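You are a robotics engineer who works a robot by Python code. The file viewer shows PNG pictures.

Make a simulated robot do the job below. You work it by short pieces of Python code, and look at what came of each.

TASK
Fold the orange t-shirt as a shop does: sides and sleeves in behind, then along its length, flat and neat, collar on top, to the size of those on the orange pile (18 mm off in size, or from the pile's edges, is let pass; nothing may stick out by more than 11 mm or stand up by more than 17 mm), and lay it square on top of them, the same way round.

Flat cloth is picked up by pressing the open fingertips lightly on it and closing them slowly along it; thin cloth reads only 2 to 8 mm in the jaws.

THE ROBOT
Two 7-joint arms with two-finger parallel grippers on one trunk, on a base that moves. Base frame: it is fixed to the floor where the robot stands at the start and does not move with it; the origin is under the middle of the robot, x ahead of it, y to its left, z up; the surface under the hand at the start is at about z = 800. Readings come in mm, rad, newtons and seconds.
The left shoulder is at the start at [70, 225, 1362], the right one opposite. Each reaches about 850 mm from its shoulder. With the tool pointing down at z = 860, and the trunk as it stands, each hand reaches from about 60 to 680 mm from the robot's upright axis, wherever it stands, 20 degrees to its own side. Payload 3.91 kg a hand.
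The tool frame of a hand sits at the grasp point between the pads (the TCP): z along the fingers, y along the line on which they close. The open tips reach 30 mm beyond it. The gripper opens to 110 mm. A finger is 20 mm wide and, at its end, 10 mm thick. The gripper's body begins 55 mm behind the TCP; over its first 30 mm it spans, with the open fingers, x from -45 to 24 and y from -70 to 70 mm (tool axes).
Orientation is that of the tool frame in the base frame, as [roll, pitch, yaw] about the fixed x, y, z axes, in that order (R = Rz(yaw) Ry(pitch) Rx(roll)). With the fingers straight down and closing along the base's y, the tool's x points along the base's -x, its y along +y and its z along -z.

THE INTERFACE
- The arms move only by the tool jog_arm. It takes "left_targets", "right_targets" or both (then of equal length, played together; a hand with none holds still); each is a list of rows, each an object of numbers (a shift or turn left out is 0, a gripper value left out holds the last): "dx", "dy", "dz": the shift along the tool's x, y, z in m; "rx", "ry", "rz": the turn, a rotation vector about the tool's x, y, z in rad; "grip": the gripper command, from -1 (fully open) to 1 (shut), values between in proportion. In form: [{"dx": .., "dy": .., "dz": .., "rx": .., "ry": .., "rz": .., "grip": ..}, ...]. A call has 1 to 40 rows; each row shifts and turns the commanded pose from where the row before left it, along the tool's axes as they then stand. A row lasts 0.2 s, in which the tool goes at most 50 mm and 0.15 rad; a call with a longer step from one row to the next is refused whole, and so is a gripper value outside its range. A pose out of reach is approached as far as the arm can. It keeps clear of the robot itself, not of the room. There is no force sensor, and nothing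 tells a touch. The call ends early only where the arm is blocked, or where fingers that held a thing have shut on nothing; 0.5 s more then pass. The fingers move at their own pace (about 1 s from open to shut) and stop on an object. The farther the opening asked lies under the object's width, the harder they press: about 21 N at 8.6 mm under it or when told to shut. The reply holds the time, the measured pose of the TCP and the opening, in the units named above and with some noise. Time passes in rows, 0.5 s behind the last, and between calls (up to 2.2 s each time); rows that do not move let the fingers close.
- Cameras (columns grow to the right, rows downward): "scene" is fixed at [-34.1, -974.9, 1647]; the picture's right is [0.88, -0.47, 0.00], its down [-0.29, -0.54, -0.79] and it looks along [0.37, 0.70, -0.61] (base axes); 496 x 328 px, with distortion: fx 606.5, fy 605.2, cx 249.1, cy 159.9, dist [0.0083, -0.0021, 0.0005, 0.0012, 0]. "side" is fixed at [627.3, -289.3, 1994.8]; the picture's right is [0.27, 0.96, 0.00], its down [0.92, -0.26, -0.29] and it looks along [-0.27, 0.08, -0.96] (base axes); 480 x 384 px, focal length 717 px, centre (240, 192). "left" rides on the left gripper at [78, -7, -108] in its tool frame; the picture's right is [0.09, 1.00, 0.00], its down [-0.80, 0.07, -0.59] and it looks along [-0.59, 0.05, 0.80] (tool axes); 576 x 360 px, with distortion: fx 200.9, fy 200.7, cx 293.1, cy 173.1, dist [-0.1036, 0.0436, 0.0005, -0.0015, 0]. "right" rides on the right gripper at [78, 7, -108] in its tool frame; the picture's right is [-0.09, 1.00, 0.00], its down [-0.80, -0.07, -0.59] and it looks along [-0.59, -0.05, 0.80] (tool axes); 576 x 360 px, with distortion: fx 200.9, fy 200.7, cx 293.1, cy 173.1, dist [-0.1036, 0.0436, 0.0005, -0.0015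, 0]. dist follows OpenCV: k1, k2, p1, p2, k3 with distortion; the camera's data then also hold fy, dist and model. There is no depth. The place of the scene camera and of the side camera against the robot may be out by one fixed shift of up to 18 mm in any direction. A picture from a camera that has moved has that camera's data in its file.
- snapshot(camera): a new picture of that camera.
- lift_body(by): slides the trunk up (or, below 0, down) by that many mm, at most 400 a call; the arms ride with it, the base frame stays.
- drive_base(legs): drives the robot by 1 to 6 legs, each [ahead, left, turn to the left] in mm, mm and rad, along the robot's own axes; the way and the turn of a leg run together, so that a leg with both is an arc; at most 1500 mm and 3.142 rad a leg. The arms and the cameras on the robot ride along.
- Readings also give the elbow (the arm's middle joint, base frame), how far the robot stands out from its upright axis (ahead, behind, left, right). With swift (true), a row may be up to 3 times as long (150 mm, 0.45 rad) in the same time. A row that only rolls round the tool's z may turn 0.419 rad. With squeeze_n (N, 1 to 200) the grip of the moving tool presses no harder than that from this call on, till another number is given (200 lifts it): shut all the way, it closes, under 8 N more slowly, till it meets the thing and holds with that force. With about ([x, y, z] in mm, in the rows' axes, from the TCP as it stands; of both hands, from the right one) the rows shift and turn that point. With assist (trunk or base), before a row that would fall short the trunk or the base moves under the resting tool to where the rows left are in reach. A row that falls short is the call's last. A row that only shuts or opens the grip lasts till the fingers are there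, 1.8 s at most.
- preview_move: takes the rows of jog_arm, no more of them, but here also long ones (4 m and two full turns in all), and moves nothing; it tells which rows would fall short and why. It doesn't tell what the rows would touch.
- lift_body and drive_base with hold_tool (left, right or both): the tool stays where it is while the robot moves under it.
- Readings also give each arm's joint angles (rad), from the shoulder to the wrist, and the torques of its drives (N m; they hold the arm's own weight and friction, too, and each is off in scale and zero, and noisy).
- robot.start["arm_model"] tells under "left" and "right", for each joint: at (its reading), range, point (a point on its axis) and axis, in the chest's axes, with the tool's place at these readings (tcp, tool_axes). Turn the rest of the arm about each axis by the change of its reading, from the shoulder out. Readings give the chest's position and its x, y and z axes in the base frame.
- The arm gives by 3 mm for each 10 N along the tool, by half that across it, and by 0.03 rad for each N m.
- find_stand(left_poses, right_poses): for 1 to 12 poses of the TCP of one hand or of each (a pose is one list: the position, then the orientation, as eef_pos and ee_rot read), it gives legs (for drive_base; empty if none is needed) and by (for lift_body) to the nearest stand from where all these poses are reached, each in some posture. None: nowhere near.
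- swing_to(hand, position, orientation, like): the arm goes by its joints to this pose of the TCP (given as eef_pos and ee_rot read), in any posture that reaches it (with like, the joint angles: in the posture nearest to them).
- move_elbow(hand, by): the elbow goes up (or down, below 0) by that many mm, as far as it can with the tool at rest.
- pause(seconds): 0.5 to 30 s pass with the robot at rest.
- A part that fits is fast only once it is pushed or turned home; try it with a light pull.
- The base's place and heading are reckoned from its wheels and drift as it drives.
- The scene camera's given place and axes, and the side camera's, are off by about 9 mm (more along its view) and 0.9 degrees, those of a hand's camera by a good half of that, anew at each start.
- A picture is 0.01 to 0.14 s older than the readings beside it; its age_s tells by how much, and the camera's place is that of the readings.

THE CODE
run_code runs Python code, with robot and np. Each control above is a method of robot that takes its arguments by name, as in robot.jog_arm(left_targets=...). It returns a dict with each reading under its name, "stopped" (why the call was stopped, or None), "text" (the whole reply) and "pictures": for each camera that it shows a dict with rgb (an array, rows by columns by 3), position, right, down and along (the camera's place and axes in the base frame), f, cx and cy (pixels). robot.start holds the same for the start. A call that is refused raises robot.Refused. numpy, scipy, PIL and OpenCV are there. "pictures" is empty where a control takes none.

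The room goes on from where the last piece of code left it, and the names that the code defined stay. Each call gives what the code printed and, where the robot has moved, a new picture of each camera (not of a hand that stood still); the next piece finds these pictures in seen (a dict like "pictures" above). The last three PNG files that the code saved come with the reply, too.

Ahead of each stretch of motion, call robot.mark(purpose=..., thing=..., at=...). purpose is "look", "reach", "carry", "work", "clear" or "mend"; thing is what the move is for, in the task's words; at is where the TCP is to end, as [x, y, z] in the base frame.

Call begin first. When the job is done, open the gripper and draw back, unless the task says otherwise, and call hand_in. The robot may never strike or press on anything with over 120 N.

Request:
begin()

```text
The code runs in /workdir/runs/start0.
clock: 0.0
left_eef_pos: [442.0, -35.2, 1010.9]
left_ee_rot: [3.14, -0.002, -3.142]
left_grip_width: 109.9
left_joint angles: [0.284, -0.136, -0.654, 1.656, 0.175, -1.967, 0.501]
left_joint torques: [16.45, -8.33, 1.54, 6.95, -0.07, -0.12, 0.07]
left_elbow: [168.0, 172.0, 1083.0]
right_eef_pos: [355.8, -500.9, 1102.5]
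right_ee_rot: [3.14, -0.002, 3.141]
right_grip_width: 109.9
right_joint angles: [0.093, 1.934, -0.377, 1.887, -1.196, 0.26, 1.85]
right_joint torques: [6.75, 15.27, 6.53, -3.06, 0.13, 0.06, 0.03]
right_elbow: [79.0, -508.0, 1463.0]
trunk travel left (down, up): [-857.0, 83.0]
robot x, y, heading: [-3.1, -1.5, -0.001]
stands out: [490.0, 260.0, 280.0, 580.0]
chest position: [4.0, -3.4, 1361.7]
chest axes: [[1.0, 0.0, -0.0029], [0.0, 1.0, 0.0025], [0.0029, -0.0025, 1.0]]
at 0 s; pictures: scene, right, left, side
```

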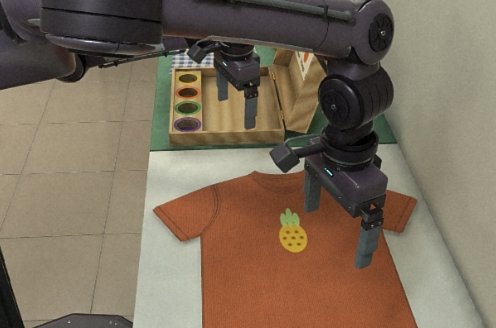

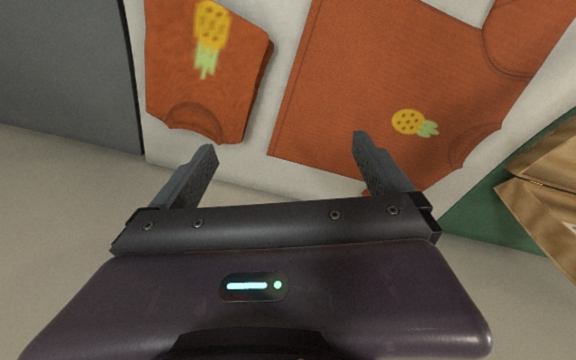

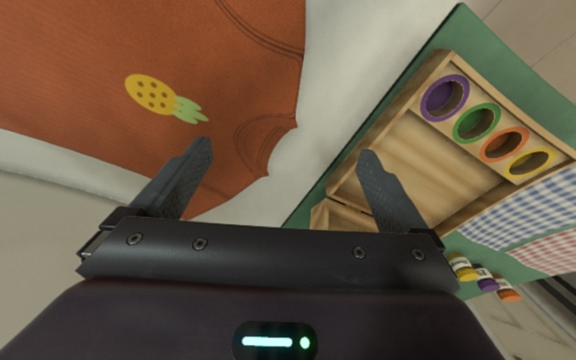

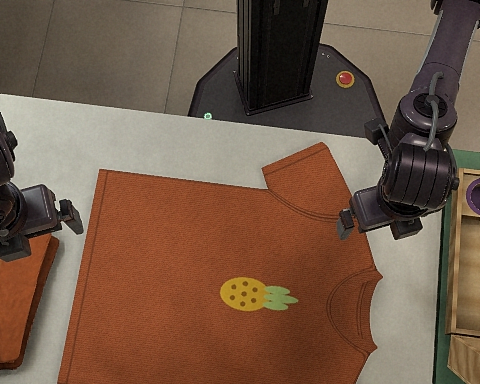

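```python
import numpy as np, cv2
from PIL import Image
print(robot.start.keys())
for k,v in robot.start['pictures'].items():
    print(k,{a:b for a,b in v.items() if a!='rgb'})
print(robot.start['arm_model'])
def big(p,name,s=3,crop=None):
    a=p['rgb']
    if crop: a=a[crop[1]:crop[3],crop[0]:crop[2]]
    Image.fromarray(cv2.resize(a,None,fx=s,fy=s,interpolation=cv2.INTER_CUBIC)).save(name)
P0=robot.start['pictures']
big(P0['side'],'a.png');big(P0['right'],'b.png');big(P0['scene'],'c.png')
```

```text
dict_keys(['stopped', 'text', 'clock', 'left_eef_pos', 'left_ee_rot', 'left_grip_width', 'left_joint angles', 'left_joint torques', 'left_elbow', 'right_eef_pos', 'right_ee_rot', 'right_grip_width', 'right_joint angles', 'right_joint torques', 'right_elbow', 'trunk travel left (down, up)', 'robot x, y, heading', 'stands out', 'chest position', 'chest axes', 'pictures', 'arm_model'])
scene {'position': array([ -34.1, -974.9, 1647. ]), 'right': array([ 0.8827, -0.47  ,  0.    ]), 'down': array([-0.2865, -0.5381, -0.7927]), 'along': array([ 0.3725,  0.6997, -0.6096]), 'f': 606.5, 'cx': 249.1, 'cy': 159.9, 'fy': 605.2, 'dist': array([ 0.0083, -0.0021,  0.0005,  0.0012,  0.    ]), 'model': 'radial', 'age_s': 0.098}
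right {'position': array([ 278.9, -493.5, 1210.8]), 'right': array([ 8.850e-02,  9.961e-01, -2.000e-04]), 'down': array([ 0.8012, -0.0711,  0.5942]), 'along': array([ 0.5918, -0.0529, -0.8043]), 'f': 200.9, 'cx': 293.1, 'cy': 173.1, 'fy': 200.7, 'dist': array([-0.1036,  0.0436,  0.0005, -0.0015,  0.    ]), 'model': 'radial', 'age_s': 0.03}
left {'position': array([ 364.4,  -42.5, 1119.4]), 'right': array([-8.760e-02,  9.962e-01, -4.000e-04]), 'down': array([0.8007, 0.0707, 0.5949]), 'along': array([ 0.5927,  0.0518, -0.8038]), 'f': 200.9, 'cx': 293.1, 'cy': 173.1, 'fy': 200.7, 'dist': array([-0.1036,  0.0436,  0.0005, -0.0015,  0.    ]), 'model': 'radial', 'age_s': 0.025}
side {'position': array([ 627.3, -289.3, 1994.8]), 'right': array([0.2727, 0.9621, 0.    ]), 'down': array([ 0.922 , -0.2613, -0.2856]), 'along': array([-0.2747,  0.0779, -0.9584]), 'f': 716.6, 'cx': 240.0, 'cy': 192.0, 'age_s': 0.083}
{'left': {'at': [0.28501, -0.13596, -0.65397, 1.65649, 0.17523, -1.96786, 0.50073], 'range': [[-1.15192, 2.96706], [-0.40143, 2.56563], [-2.56563, 2.56563], [0.03491, 2.51327], [-1.46608, 1.46608], [-2.00713, 2.00713], [-3.00197, 3.00197]], 'point': [[66.0, 158.4, 0.0], [66.0, 228.4, -0.2], [91.3, 216.0, -85.6], [165.1, 175.0, -279.0], [374.6, 3.6, -187.3], [435.1, -29.5, -157.9], [435.4, -29.7, -212.9]], 'axis': [[0.0, -1.0, 0.0025], [0.9588, 0.0007, 0.2839], [-0.2813, 0.1379, 0.9497], [-0.6138, -0.7865, -0.0676], [-0.3435, 0.1889, 0.92], [-0.4806, -0.877, 0.0007], [-0.0047, 0.0034, 1.0]], 'slides': [False, False, False, False, False, False, False], 'tcp': [436.0, -30.2, -347.9], 'tool_axes': [[-1.0, 0.0005, -0.0047], [0.0005, 1.0, -0.0034], [0.0047, -0.0034, -1.0]]}, 'right': {'at': [0.09268, 1.93452, -0.37682, 1.88583, -1.19538, 0.25936, 1.85005], 'range': [[-1.15192,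 2.96706], [-0.40143, 2.56563], [-2.56563, 2.56563], [0.03491, 2.51327], [-1.46608, 1.46608], [-2.00713, 2.00713], [-3.00197, 3.00197]], 'point': [[66.0, -151.6, 0.8], [66.0, -221.6, 0.9], [62.9, -305.7, 33.0], [75.0, -504.4, 102.8], [343.0, -476.1, 7.9], [348.5, -494.8, -64.5], [348.8, -495.0, -119.5]], 'axis': [[0.0, -1.0, 0.0025], [-0.9954, -0.0002, -0.0955], [-0.034, -0.9337, 0.3564], [0.2833, 0.333, 0.8994], [0.2647, -0.9285, 0.2604], [0.9615, 0.2749, 0.003], [0.004, -0.0031, -1.0]], 'slides': [False, False, False, False, False, False, False], 'tcp': [349.3, -495.4, -254.5], 'tool_axes': [[-1.0, 0.0008, -0.004], [0.0008, 1.0, -0.0031], [0.004, -0.0031, -1.0]]}}
at 0 s; pictures: a.png, b.png, c.png
```

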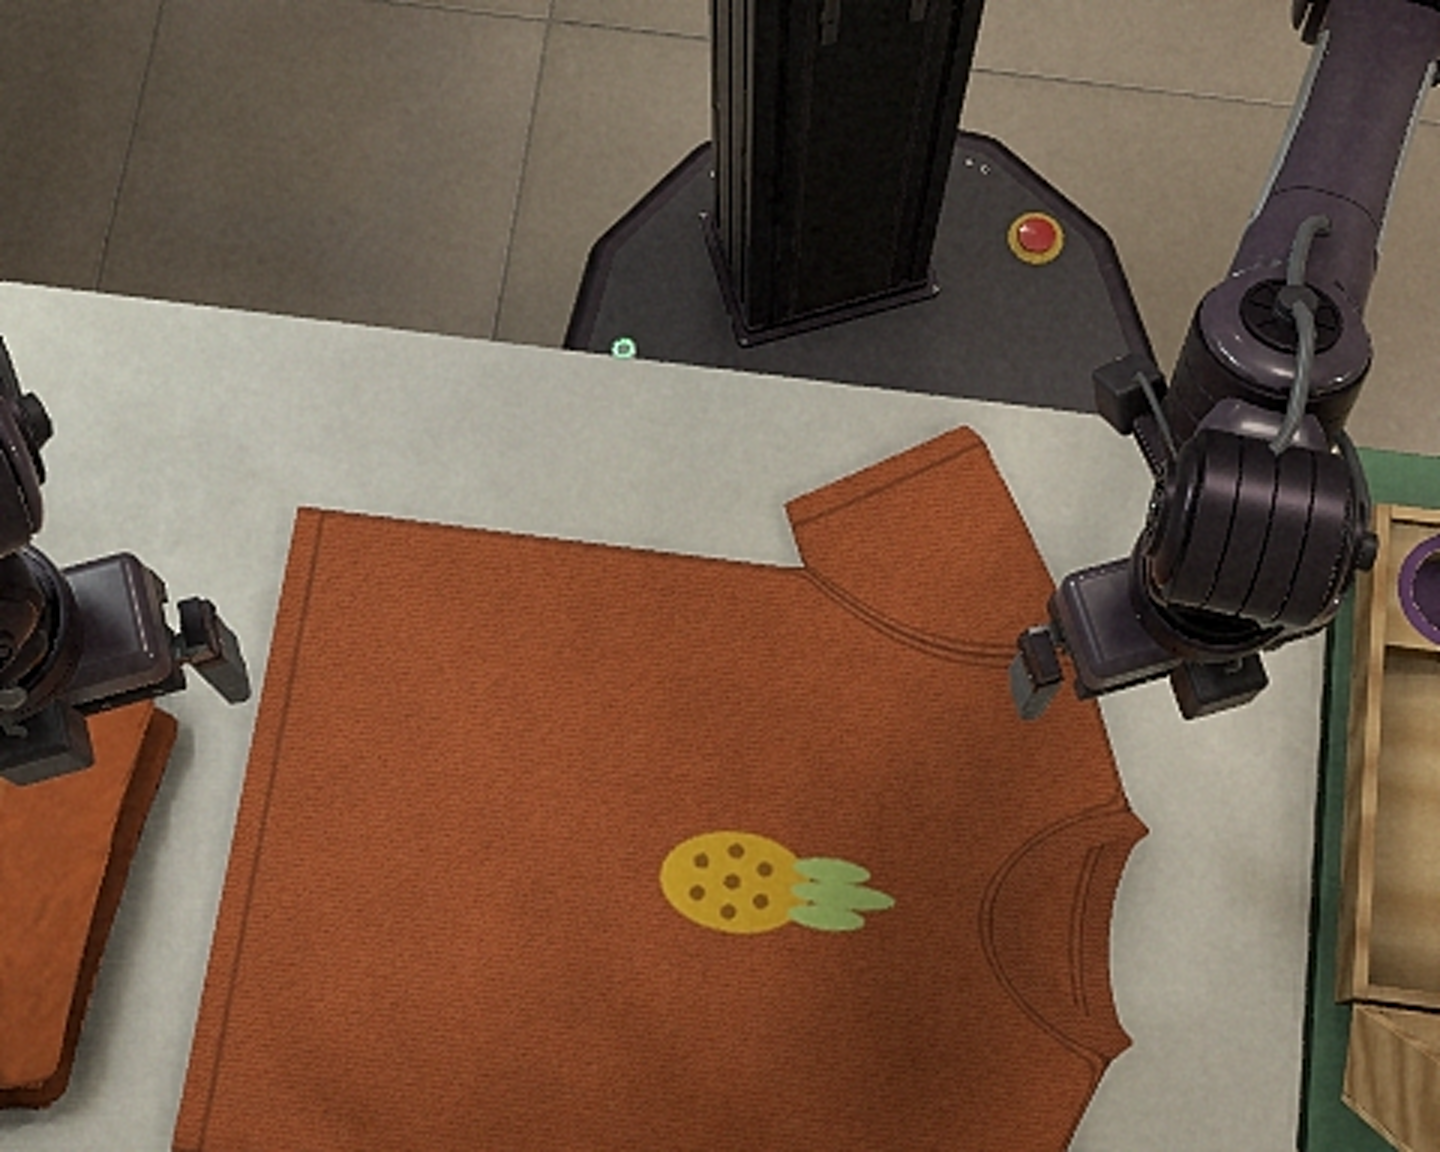

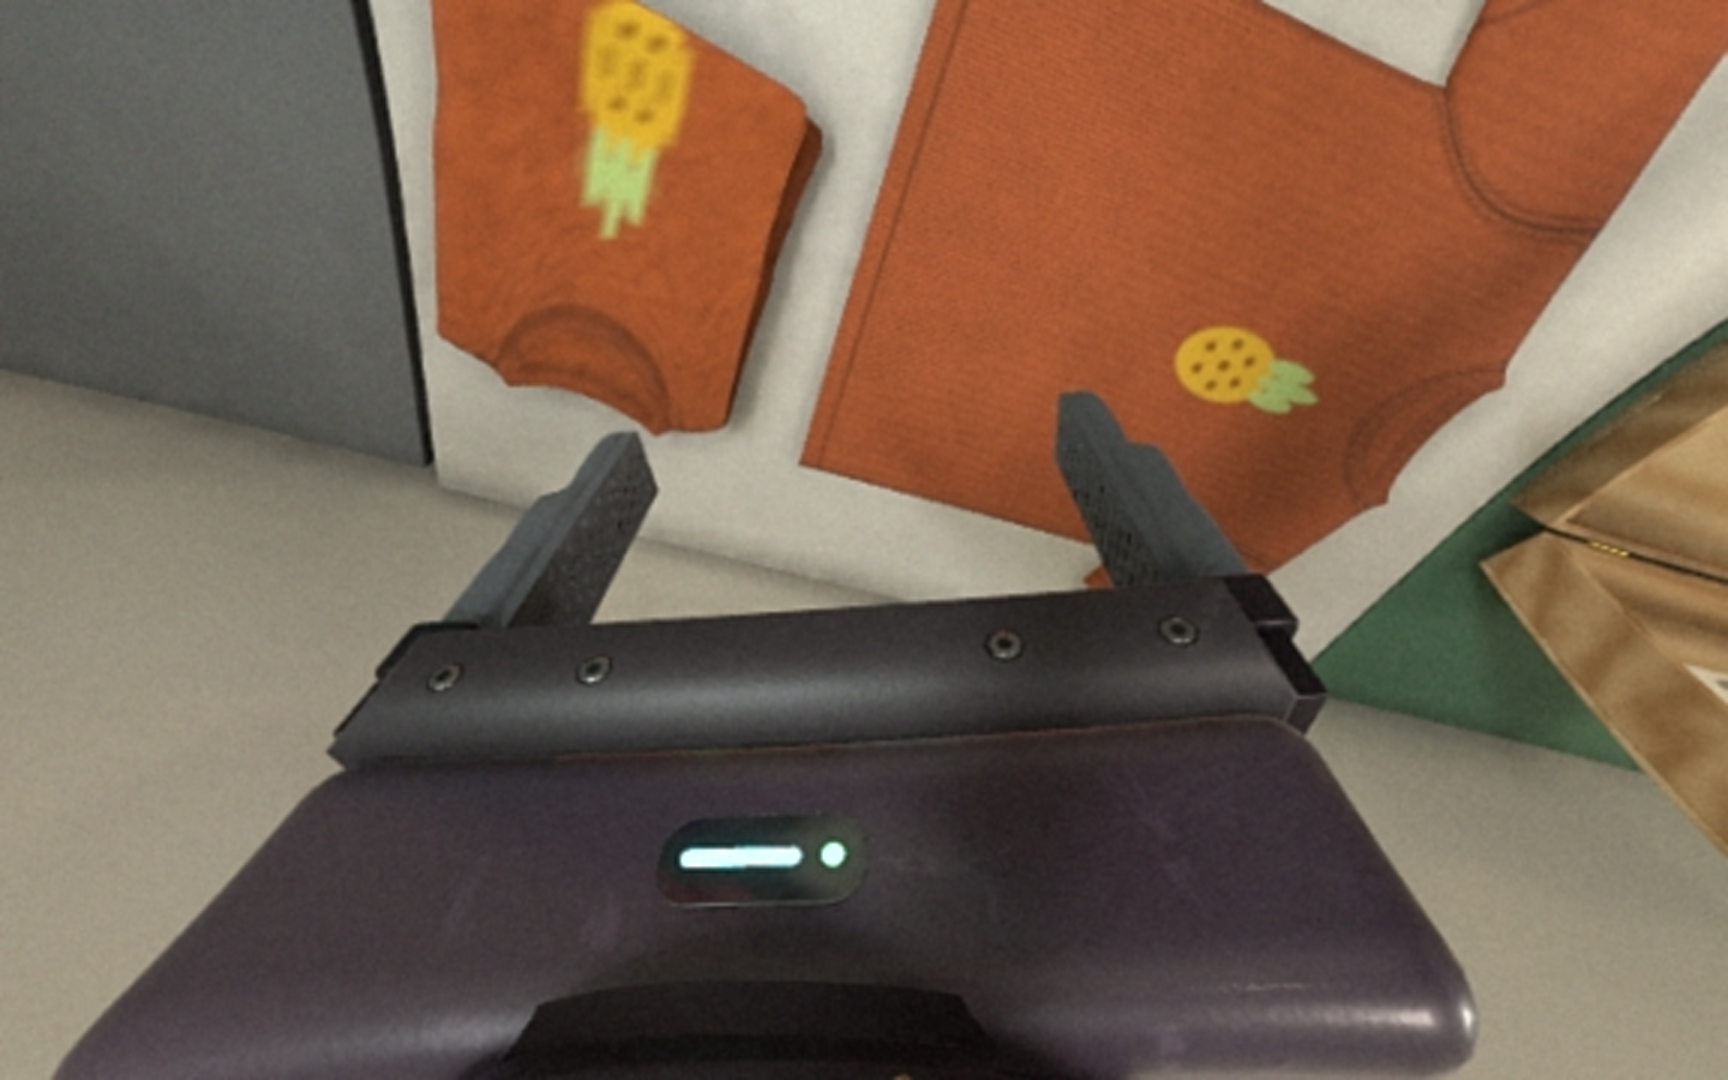

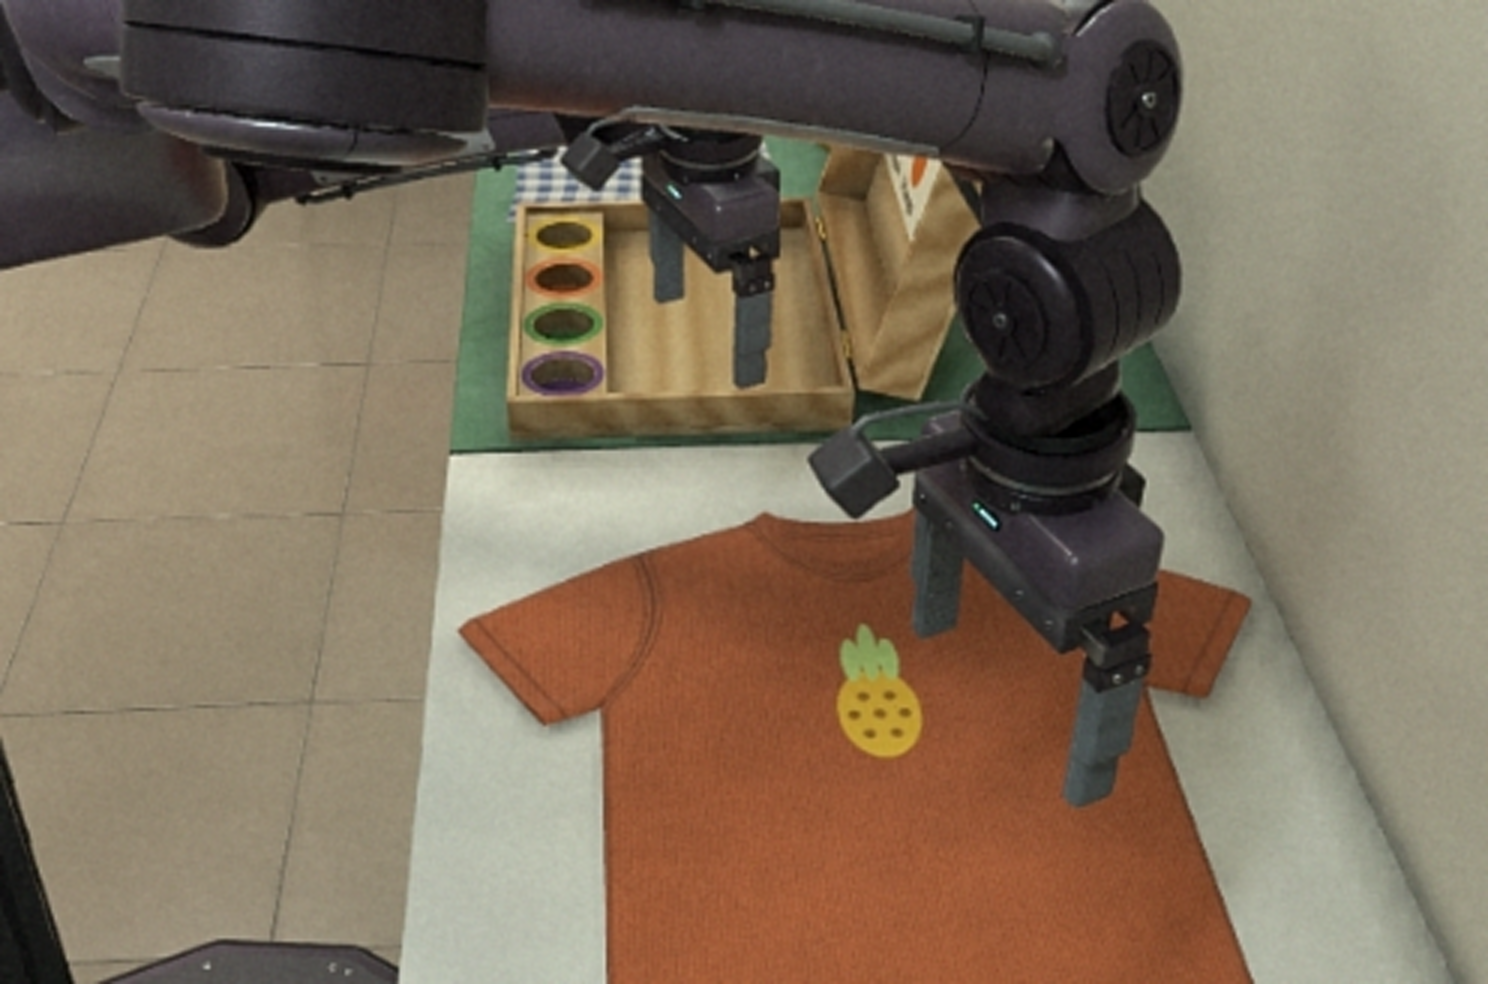

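```python
from scipy.spatial.transform import Rotation as Rot
def camK(p):
    K=np.array([[p['f'],0,p['cx']],[0,p.get('fy',p['f']),p['cy']],[0,0,1.]])
    return K,np.array(p.get('dist',np.zeros(5)),float)
def camR(p):
    R=np.array([p['right'],p['down'],p['along']],float)
    u,s,vt=np.linalg.svd(R);return u@vt
def proj(p,X):
    X=np.asarray(X,float).reshape(-1,3)
    c=(X-p['position'])@camR(p).T
    K,d=camK(p)
    x=c[:,0]/c[:,2];y=c[:,1]/c[:,2];r2=x*x+y*y
    k=1+d[0]*r2+d[1]*r2**2+d[4]*r2**3
    xd=x*k+2*d[2]*x*y+d[3]*(r2+2*x*x);yd=y*k+d[2]*(r2+2*y*y)+2*d[3]*x*y
    uv=np.c_[K[0,0]*xd+K[0,2],K[1,1]*yd+K[1,2]]
    uv[c[:,2]<=1]=-1e4
    return uv
def ray(p,uv):
    K,d=camK(p)
    uv=np.asarray(uv,float).reshape(-1,1,2)
    n=cv2.undistortPointsIter(uv,K,d,None,None,(cv2.TERM_CRITERIA_COUNT|cv2.TERM_CRITERIA_EPS,100,1e-9)).reshape(-1,2)
    r=np.c_[n,np.ones(len(n))]@camR(p)
    return r/np.linalg.norm(r,axis=1)[:,None]
def onz(p,uv,z=800):
    r=ray(p,uv);t=(z-p['position'][2])/r[:,2]
    return p['position']+r*t[:,None]
def tri(obs):
    A=np.zeros((3,3));b=np.zeros(3)
    for p,uv in obs:
        r=ray(p,uv)[0];M=np.eye(3)-np.outer(r,r);A+=M;b+=M@p['position']
    X=np.linalg.solve(A,b)
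    return X,[np.round(proj(p,X)[0]-uv,1) for p,uv in obs]
def ortho(p,z=800,xr=(100,1000),yr=(-900,200),s=1.2,grid=50,name=None):
    # up = +x, left = +y
    xs=np.arange(xr[1],xr[0],-1/s);ys=np.arange(yr[1],yr[0],-1/s)
    Y,X=np.meshgrid(ys,xs)
    uv=proj(p,np.c_[X.ravel(),Y.ravel(),np.full(X.size,z)]).astype(np.float32)
    im=cv2.remap(p['rgb'],uv[:,0].reshape(X.shape),uv[:,1].reshape(X.shape),cv2.INTER_CUBIC)
    if grid:
        ov=im.copy()
        for x in range(int(np.ceil(xr[0]/grid)*grid),xr[1]+1,grid):
            r=int(round((xr[1]-x)*s));cv2.line(ov,(0,r),(im.shape[1],r),(0,255,255),1)
        for y in range(int(np.ceil(yr[0]/grid)*grid),yr[1]+1,grid):
            c=int(round((yr[1]-y)*s));cv2.line(ov,(c,0),(c,im.shape[0]),(0,255,255),1)
        im=cv2.addWeighted(im,.75,ov,.25,0)
        for x in range(int(np.ceil(xr[0]/grid)*grid),xr[1]+1,grid):
            cv2.putText(im,str(x),(2,int((xr[1]-x)*s)+4),0,.4,(255,255,0),1)
        for y in range(int(np.ceil(yr[0]/grid)*grid),yr[1]+1,grid):
            cv2.putText(im,str(y),(int((yr[1]-y)*s)-14,12),0,.4,(255,255,0),1)
    if name: Image.fromarray(im).save(name)
    return im
ortho(P0['side'],name='a.png');ortho(P0['right'],name='b.png');ortho(P0['scene'],name='c.png');
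```

```text
at 0 s; pictures: a.png, b.png, c.png
```

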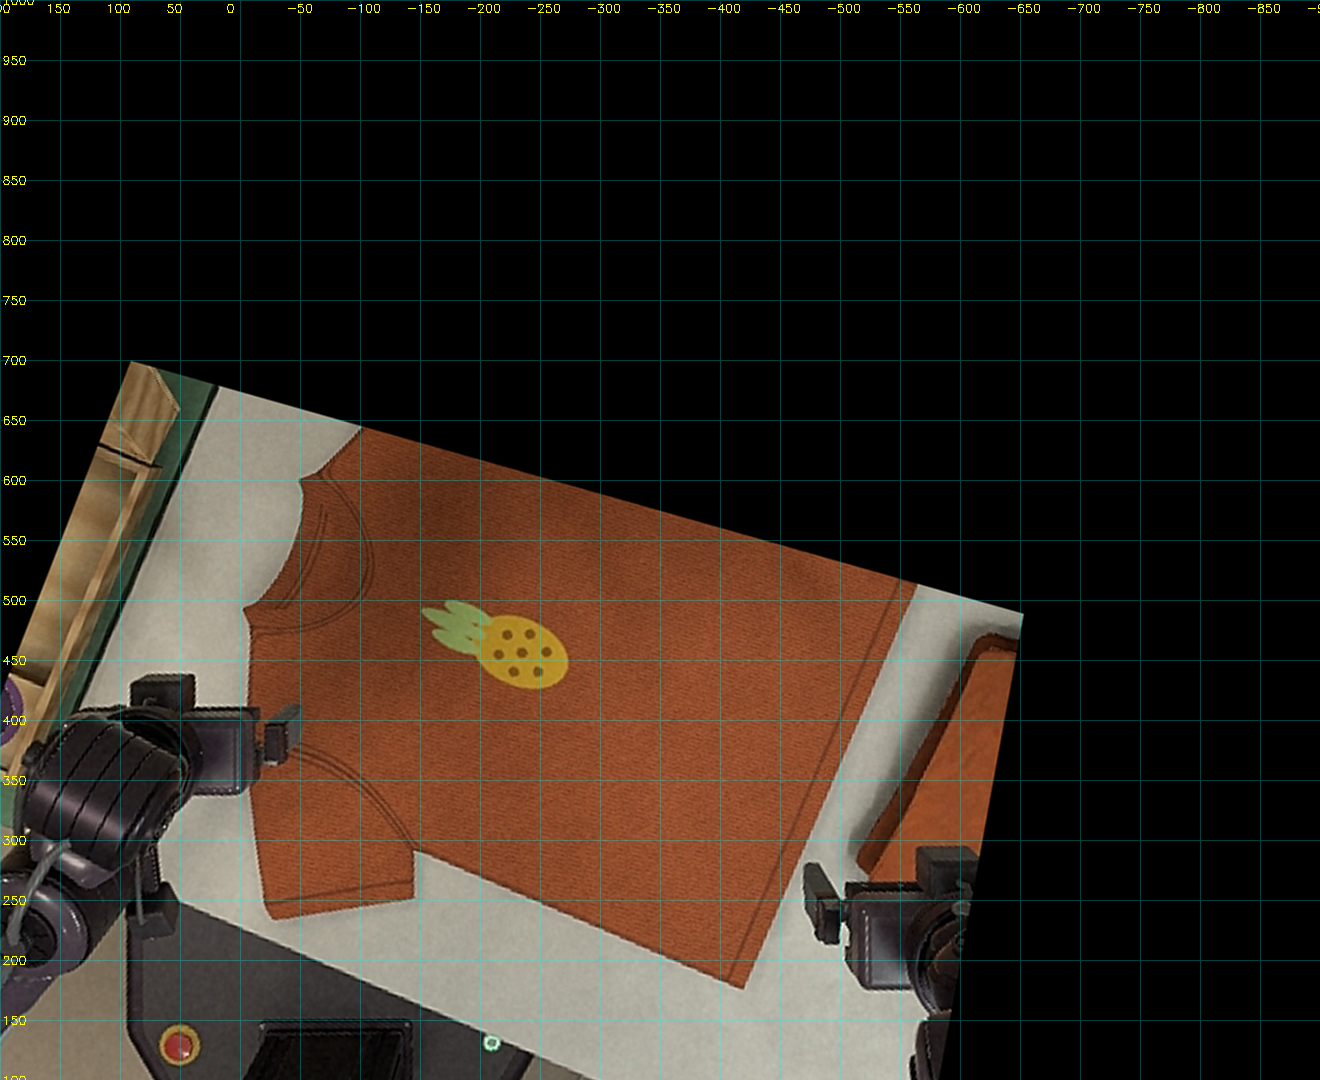

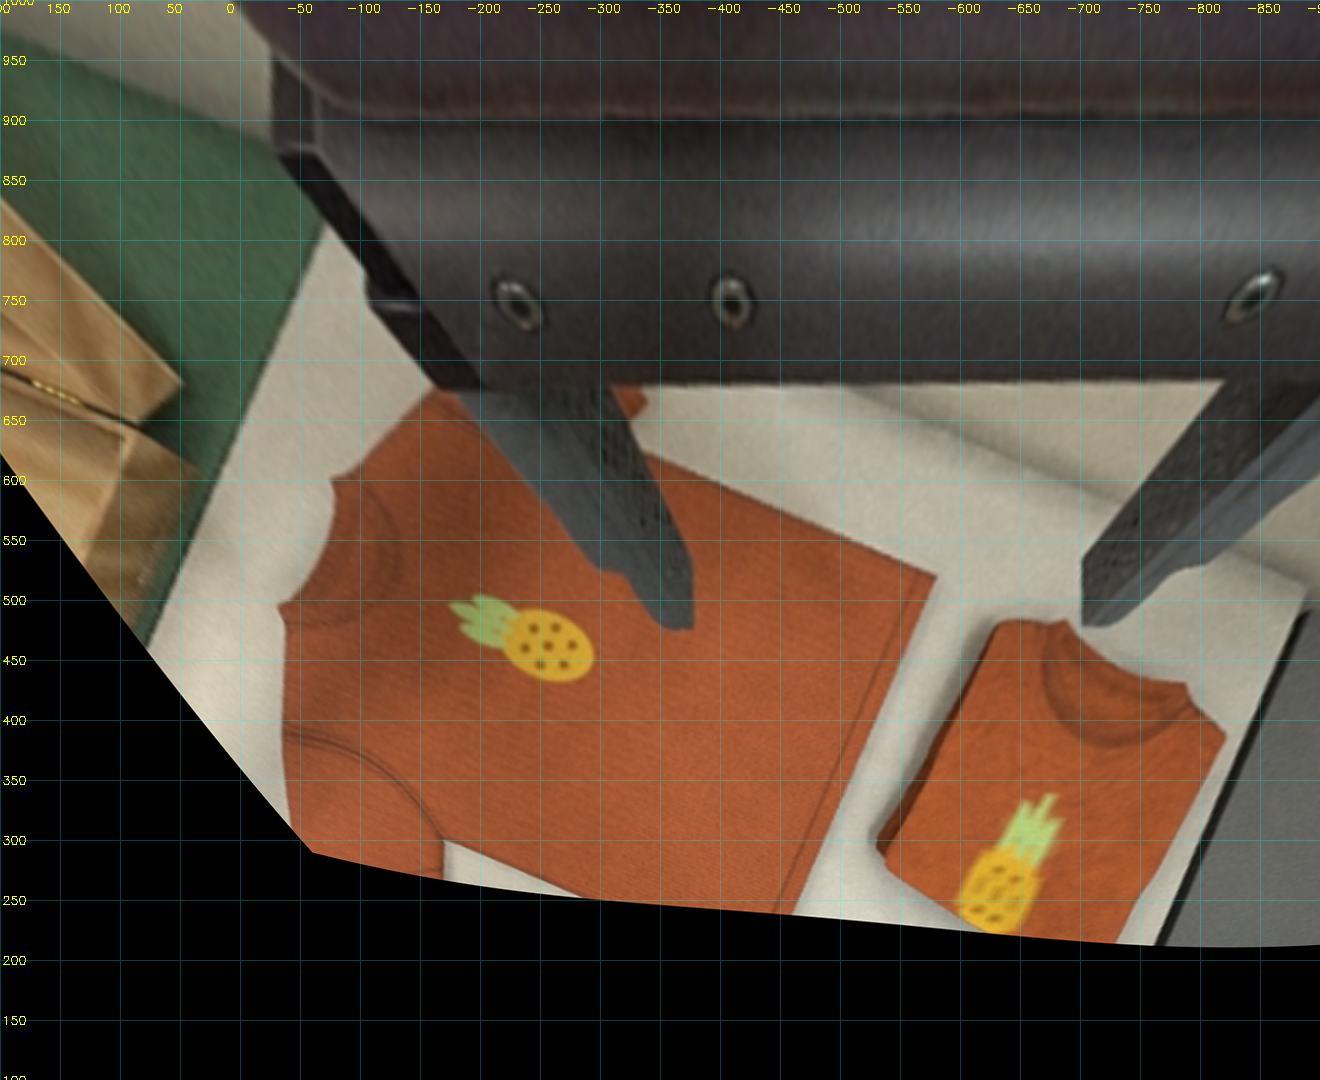

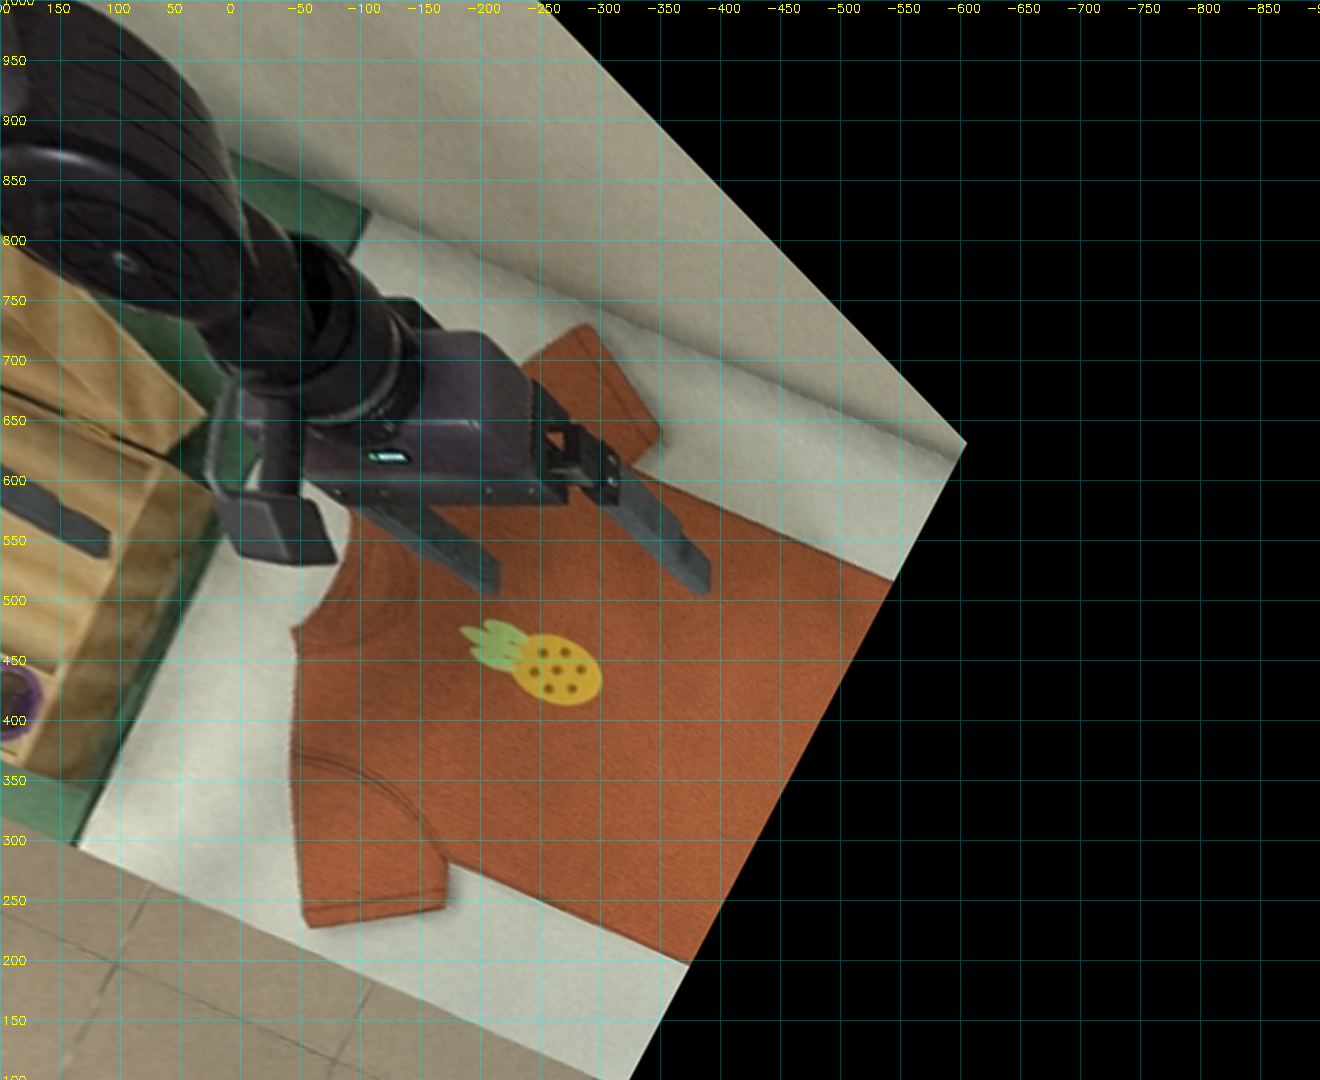

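```python
import time
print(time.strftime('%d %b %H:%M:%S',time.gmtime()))
r=robot.snapshot(camera='side');print(r.keys());print(r['text'])
def avg(cam,n=5):
    ims=[];pos=[]
    for i in range(n):
        r=robot.snapshot(camera=cam);p=r['pictures'][cam];ims.append(p['rgb'].astype(float));pos.append(p['position'])
    q=dict(p);q['rgb']=np.clip(np.mean(ims,0)+.5,0,255).astype(np.uint8);q['position']=np.mean(pos,0)
    return q
A0={c:avg(c) for c in ['side','scene','left','right']}
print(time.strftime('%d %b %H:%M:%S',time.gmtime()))
def zoom(p,name,crop,s=6,pts=None,step=10):
    x0,y0,x1,y1=crop
    a=cv2.resize(p['rgb'][y0:y1,x0:x1],None,fx=s,fy=s,interpolation=cv2.INTER_CUBIC).copy()
    for x in range((x0//step+1)*step,x1,step):
        c=int((x-x0+.5)*s);cv2.line(a,(c,0),(c,8),(0,255,255),1)
        if x%(2*step)==0: cv2.putText(a,str(x),(c-12,20),0,.4,(0,255,255),1)
    for y in range((y0//step+1)*step,y1,step):
        c=int((y-y0+.5)*s);cv2.line(a,(0,c),(8,c),(0,255,255),1)
        if y%(2*step)==0: cv2.putText(a,str(y),(10,c+4),0,.4,(0,255,255),1)
    if pts is not None:
        for u,v in pts:
            cv2.circle(a,(int((u-x0+.5)*s),int((v-y0+.5)*s)),3,(0,255,0),1)
    Image.fromarray(a).save(name)
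big(A0['left'],'a.png');zoom(A0['right'],'b.png',(130,0,300,170),7);zoom(A0['side'],'c.png',(0,190,120,384),6)
```

```text
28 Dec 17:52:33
dict_keys(['stopped', 'text', 'taken', 'pictures'])
taken
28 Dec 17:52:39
at 0 s; pictures: a.png, b.png, c.png
```

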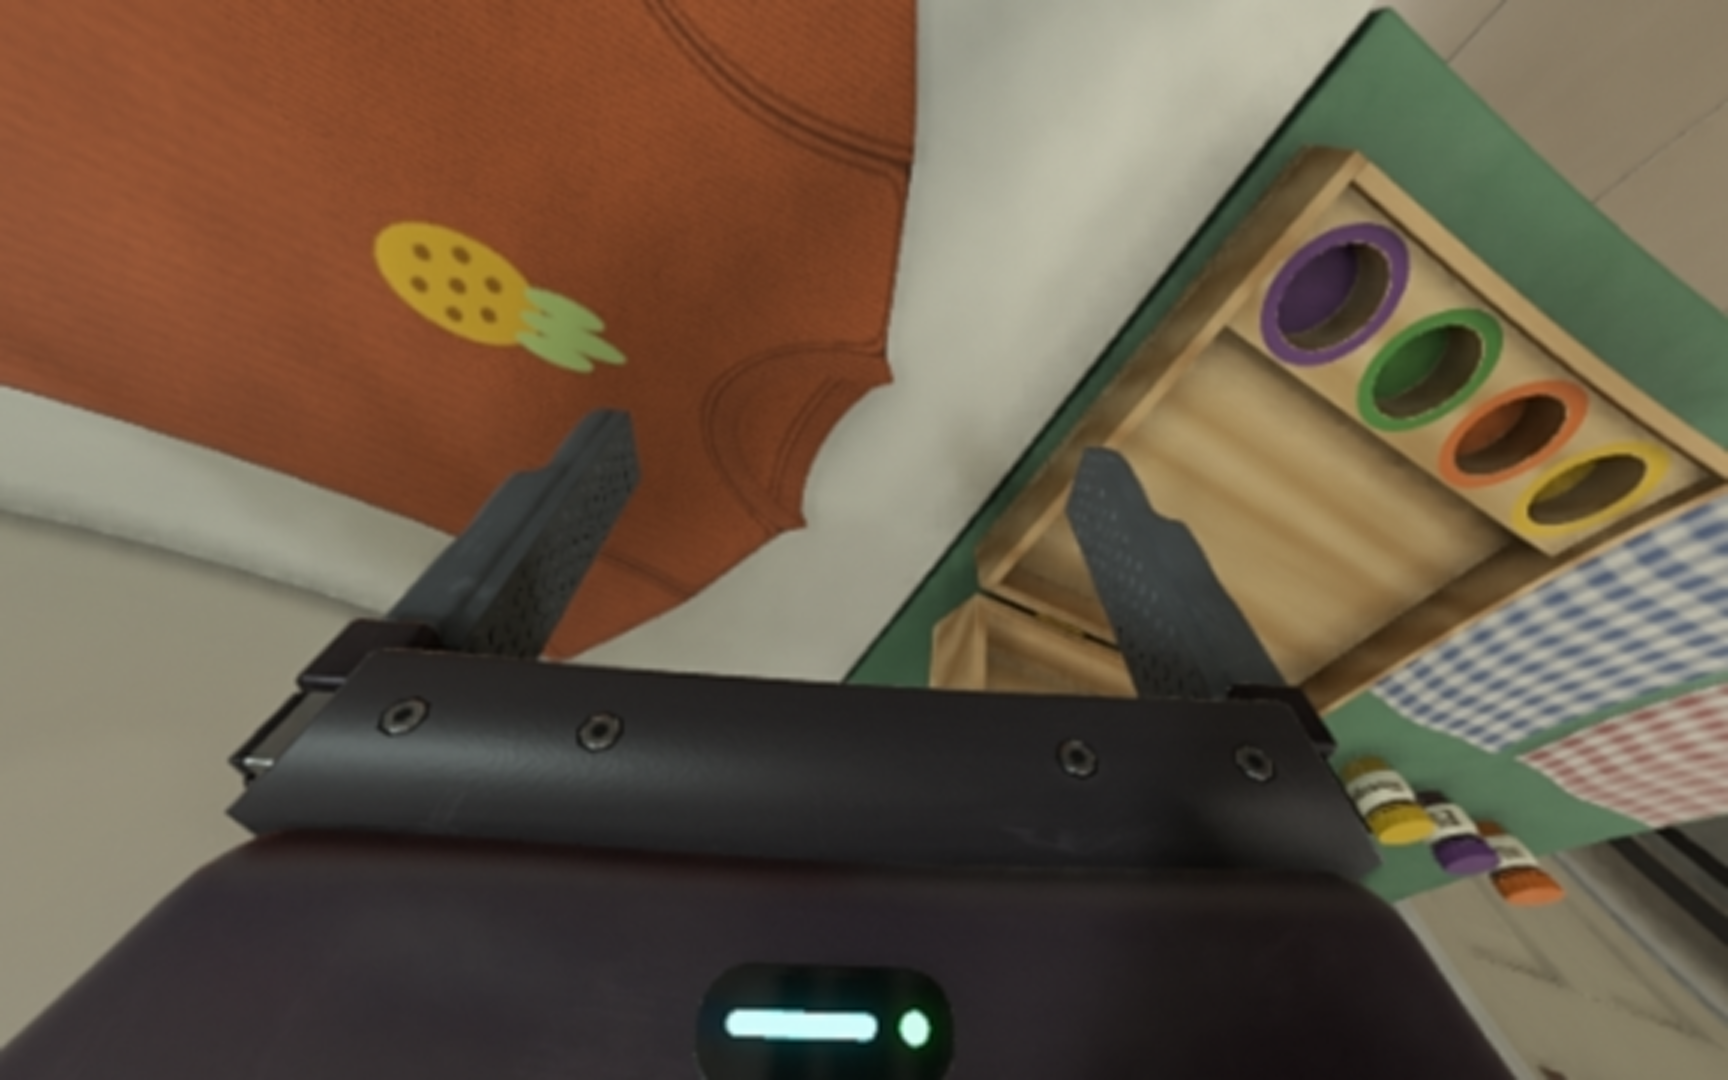

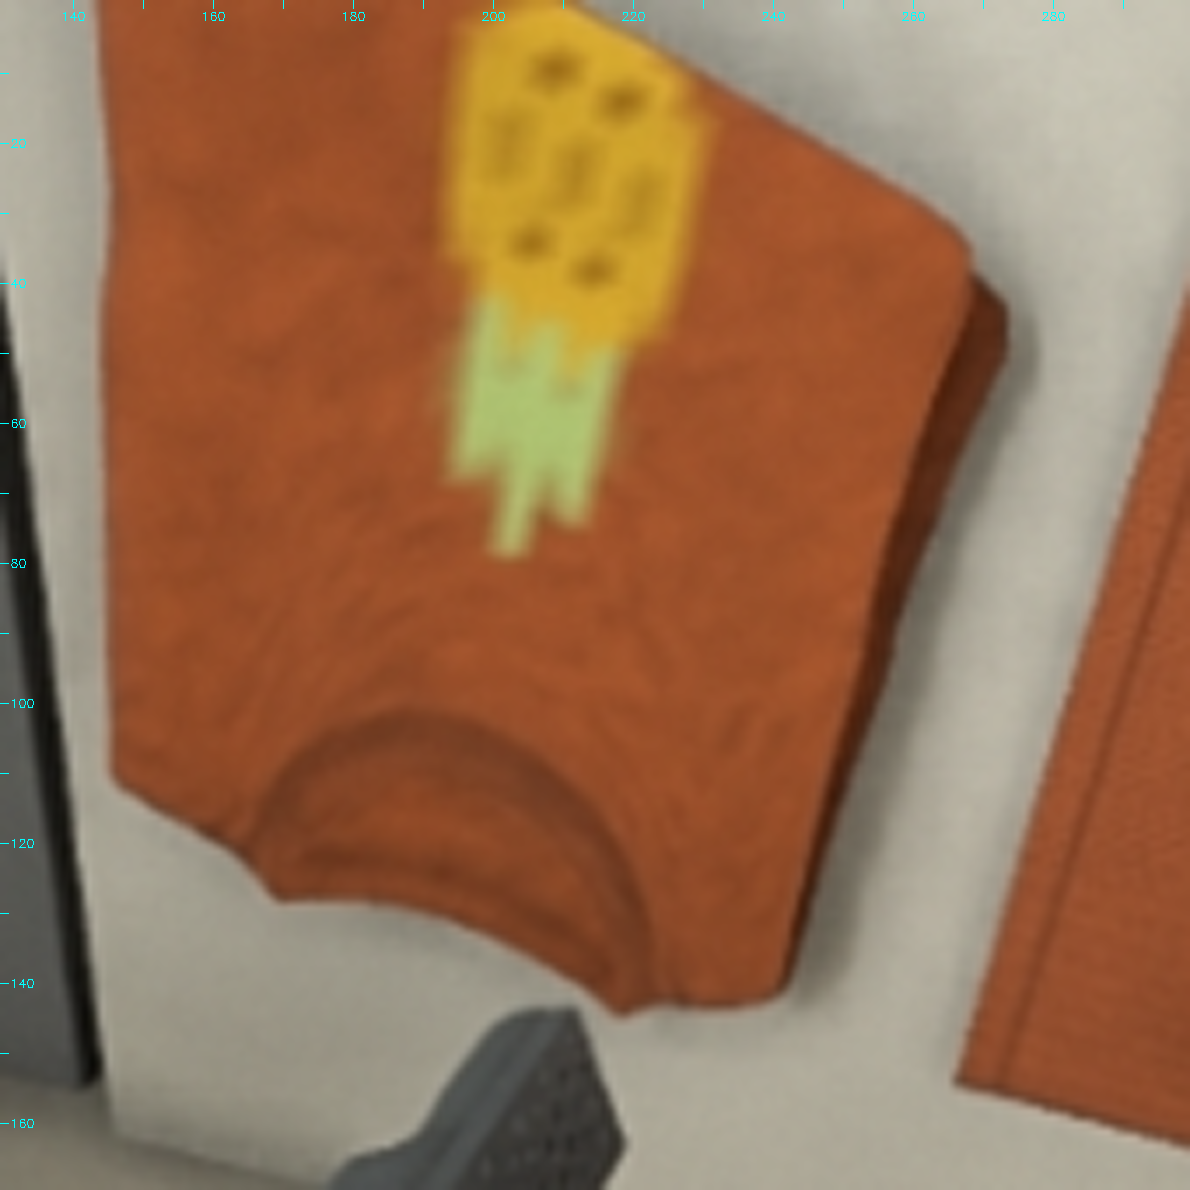

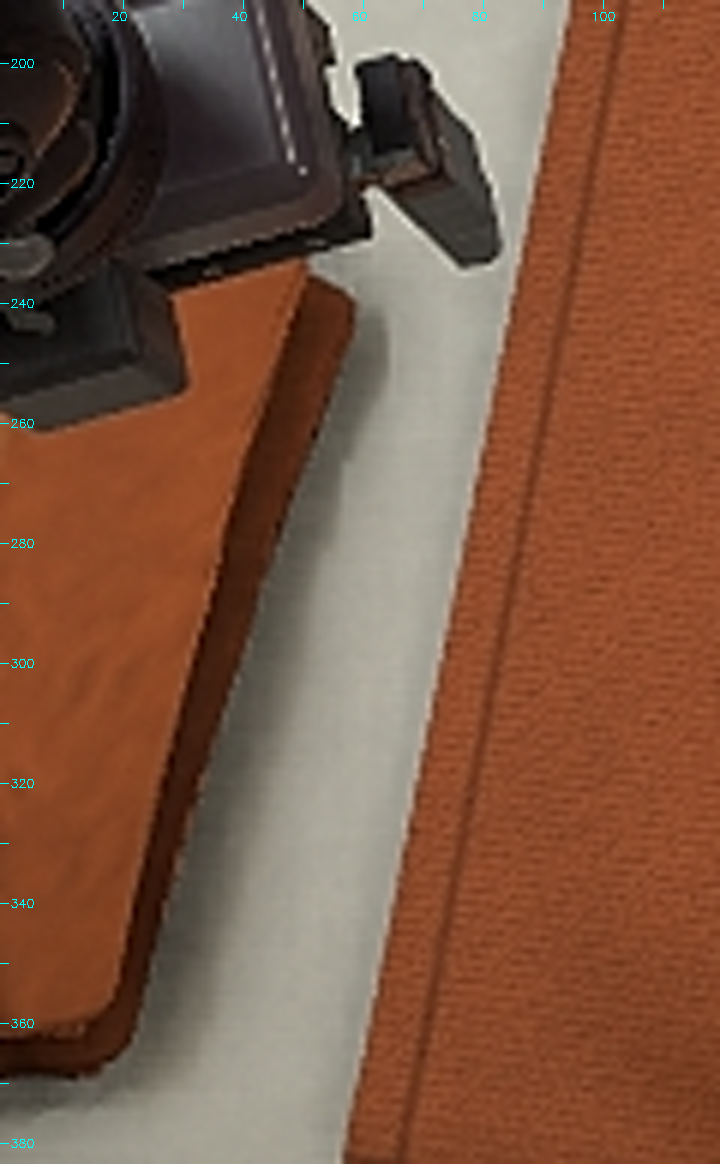

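```python
from scipy.optimize import least_squares
def f3(x,y): return np.array([(x+.5)/3-.5,(y+.5)/3-.5])
OBS0={'side':dict(hemN=f3(299,507),armN=f3(803,568),cuffN=f3(785,504),colN=f3(1149,831),colF=f3(1132,1043),dot=f3(732,881),leaf=f3(895,901),slvN=f3(968,425)),
'right':dict(hemF=f3(801,464),armN=f3(1445,86),colN=f3(1504,386),colF=f3(1387,504),dot=f3(1224,365),leaf=f3(1318,399),cuffF=f3(1084,580)),
'left':dict(colN=f3(893,380),colF=f3(806,526),dot=f3(457,285),leaf=f3(626,360)),
'scene':dict(colN=f3(765,512),dot=f3(879,713),leaf=f3(863,625),armN=f3(601,709),cuffN=f3(546,725),slvN=f3(459,630),slvF=f3(1250,600),cuffF=f3(1208,698),armF=f3(1146,687))}
def pose(r,h): return np.array(r[h+'_eef_pos'],float),Rot.from_euler('xyz',r[h+'_ee_rot']).as_matrix()
def toolpt(r,h,v):
    p,R=pose(r,h);return p+R@np.array(v,float)
S=robot.start
KN=[('side',toolpt(S,'right',[0,59,30]),f3(236,697)),('side',toolpt(S,'left',[0,-59,30]),f3(1026,704)),
('scene',toolpt(S,'left',[0,59,30]),f3(669,297)),('scene',toolpt(S,'left',[0,-59,30]),f3(749,383)),
('scene',toolpt(S,'right',[0,59,30]),f3(935,630)),('scene',toolpt(S,'right',[0,-59,30]),f3(1089,799))]
for c,X,uv in KN: print(c,proj(A0[c],X)[0].round(1),uv.round(1))
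def adj(p,d):
    # d: shift and turn in the camera's own axes
    q=dict(p);R=camR(p);q['position']=p['position']+R.T@d[:3]
    R2=Rot.from_rotvec(d[3:6]).as_matrix()@R
    q['right'],q['down'],q['along']=R2;return q
cams=['side','scene','left','right']
names=sorted({n for o in OBS0.values() for n in o})
x0=np.r_[np.zeros(24),800,np.concatenate([[onz(A0[c],OBS0[c][n])[0,:2] for c in cams if n in OBS0[c]][0] for n in names])]
def res(x):
    r=[];Q={c:adj(A0[c],x[6*i:6*i+6]) for i,c in enumerate(cams)}
    for i,c in enumerate(cams):
        sp,sr=(12,.010) if i<2 else (3,.006)
        r+=list(x[6*i:6*i+3]/sp)+list(x[6*i+3:6*i+6]/sr)
        for n,uv in OBS0[c].items():
            j=names.index(n);r+=list((proj(Q[c],[*x[25+2*j:27+2*j],x[24]])[0]-uv)/.5)
    for c,X,uv in KN: r+=list((proj(Q[c],X)[0]-uv)/1.)
    r.append((x[24]-802)/10)
    return np.array(r)
s=least_squares(res,x0,x_scale='jac');x=s.x
cov=np.linalg.inv(s.jac.T@s.jac)
print('cost',s.cost,'z',x[24],np.sqrt(cov[24,24]))
D={c:x[6*i:6*i+6] for i,c in enumerate(cams)}
for c in cams: print(c,D[c].round(4))
PT={n:x[25+2*j:27+2*j] for j,n in enumerate(names)}
for n in names: print(n,PT[n].round(1))
```

```text
side [ 72.8 232. ] [ 78.3 232. ]
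side [334.7 238.7] [341.7 234.3]
scene [225.9  91.1] [222.7  98.7]
scene [252.3 118.4] [249.3 127.3]
scene [314.5 199.5] [311.3 209.7]
scene [364.3 252.8] [362.7 266. ]
cost 18.597317404361878 z 804.5951997322396 2.22586513920895
side [ 9.06100e-01 -9.13000e+00  1.13905e+01  1.40000e-02  9.90000e-03
 -9.50000e-03]
scene [-1.9567 -3.7312  6.6887 -0.012  -0.0067  0.0107]
left [ 2.3494e+00 -2.3209e+00  2.2513e+00  6.0000e-04 -4.2000e-03 -7.0000e-03]
right [ 3.0803  0.5464 -3.7741 -0.0047 -0.0051 -0.0106]
armF [ 632.4 -307.1]
armN [ 299.1 -159.5]
colF [602.9 -66.3]
colN [496.9 -19.9]
cuffF [ 663.  -333.9]
cuffN [ 260.  -157.7]
dot [ 459.7 -248.4]
hemF [ 514.9 -571.4]
hemN [ 181.9 -428.1]
leaf [ 495.3 -165.9]
slvF [ 754.6 -268.9]
slvN [243.5 -42.4]
at 0 s; pictures: none, as the robot has not moved
```

```python
a=PT['hemF']-PT['hemN'];print('hem',np.linalg.norm(a),np.degrees(np.arctan2(a[1],a[0])))
a=PT['colF']-PT['colN'];print('col',np.linalg.norm(a),np.degrees(np.arctan2(a[1],a[0])))
a=PT['slvF']-PT['slvN'];print('slv',np.linalg.norm(a),np.degrees(np.arctan2(a[1],a[0])))
a=PT['armN']-PT['hemN'];print('side',np.linalg.norm(a),np.degrees(np.arctan2(a[1],a[0]))-90)
TH=np.radians(-23.5)
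eV=np.array([np.cos(TH),np.sin(TH),0]);eU=np.array([-np.sin(TH),np.cos(TH),0]);eZ=np.array([0,0,1.])
RT=np.c_[eV,eU,eZ]   # table frame (v,u,z) -> base
def T2B(X): return np.asarray(X,float)@RT.T
def B2T(X): return np.asarray(X,float)@RT
for n in names: print(n,B2T([*PT[n],804]).round(1))
def C(p,c): return adj(p,D[c])
def orthoT(p,z=804,vr=(180,820),ur=(-680,280),s=1.5,grid=50,name=None,polys=()):
    xs=vr[1]-np.arange(int((vr[1]-vr[0])*s))/s;ys=ur[1]-np.arange(int((ur[1]-ur[0])*s))/s
    Y,X=np.meshgrid(ys,xs)
    uv=proj(p,T2B(np.c_[X.ravel(),Y.ravel(),np.full(X.size,z)])).astype(np.float32)
    im=cv2.remap(p['rgb'],uv[:,0].reshape(X.shape),uv[:,1].reshape(X.shape),cv2.INTER_CUBIC)
    if grid:
        ov=im.copy()
        gv=range(int(np.ceil(vr[0]/grid)*grid),vr[1]+1,grid);gu=range(int(np.ceil(ur[0]/grid)*grid),ur[1]+1,grid)
        for x in gv:
            r=int(round((vr[1]-x)*s));cv2.line(ov,(0,r),(im.shape[1],r),(0,255,255),1)
        for y in gu:
            c=int(round((ur[1]-y)*s));cv2.line(ov,(c,0),(c,im.shape[0]),(0,255,255),1)
        im=cv2.addWeighted(im,.78,ov,.22,0)
        for x in gv: cv2.putText(im,str(x),(2,int((vr[1]-x)*s)+4),0,.4,(255,255,0),1)
        for y in gu: cv2.putText(im,str(y),(int((ur[1]-y)*s)-14,12),0,.4,(255,255,0),1)
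    for pl in polys:
        q=np.array([[(ur[1]-b)*s,(vr[1]-a)*s] for a,b in np.asarray(pl)[:,:2]]).round().astype(np.int32)
        cv2.polylines(im,[q],True,(0,255,0),1)
    if name: Image.fromarray(im).save(name)
    return im
for nm,o in dict(shoulderL=[('right',(241,141)),('side',(17,358.5))]).items():
    X,e=tri([(C(A0[c],c),np.array(uv,float)) for c,uv in o]);print(nm,B2T(X).round(1),e)
for z in (820,830,840,850):
    print(z,B2T(onz(C(A0['right'],'right'),[(168.8,128.3),(218.5,144.7),(145.5,110.5),(242,141.5),(268.5,34),(143.5,0)],z))[:,:2].round(0).tolist())
orthoT(C(A0['side'],'side'),name='a.png');orthoT(C(A0['right'],'right'),name='b.png');orthoT(C(A0['left'],'left'),name='c.png');
```

```text
hem 362.52057905687883 -23.28558658579108
col 115.69210456000289 -23.652832168194212
slv 559.022043867219 -23.900826780344293
side 293.04214247774297 -23.59205410689441
armF [702.4 -29.4 804. ]
armN [337.9 -27.  804. ]
colF [579.3 179.6 804. ]
colN [463.7 179.9 804. ]
cuffF [741.1 -41.9 804. ]
cuffN [301.3 -41.  804. ]
dot [520.6 -44.5 804. ]
hemF [ 700.  -318.7  804. ]
hemN [ 337.5 -320.   804. ]
leaf [520.3  45.4 804. ]
slvF [799.2  54.3 804. ]
slvN [240.2  58.2 804. ]
shoulderL [ 669.8 -382.9  830.9] [array([-1.4,  0.3]), array([ 2. , -0.4])]
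820 [[690.0, -536.0], [699.0, -428.0], [663.0, -582.0], [675.0, -379.0], [463.0, -373.0], [479.0, -566.0]]
830 [[684.0, -531.0], [692.0, -426.0], [658.0, -576.0], [669.0, -378.0], [462.0, -372.0], [478.0, -560.0]]
840 [[678.0, -526.0], [686.0, -423.0], [652.0, -570.0], [664.0, -377.0], [462.0, -372.0], [477.0, -555.0]]
850 [[672.0, -521.0], [680.0, -421.0], [647.0, -564.0], [658.0, -376.0], [462.0, -371.0], [477.0, -549.0]]
at 0 s; pictures: a.png, b.png, c.png
```

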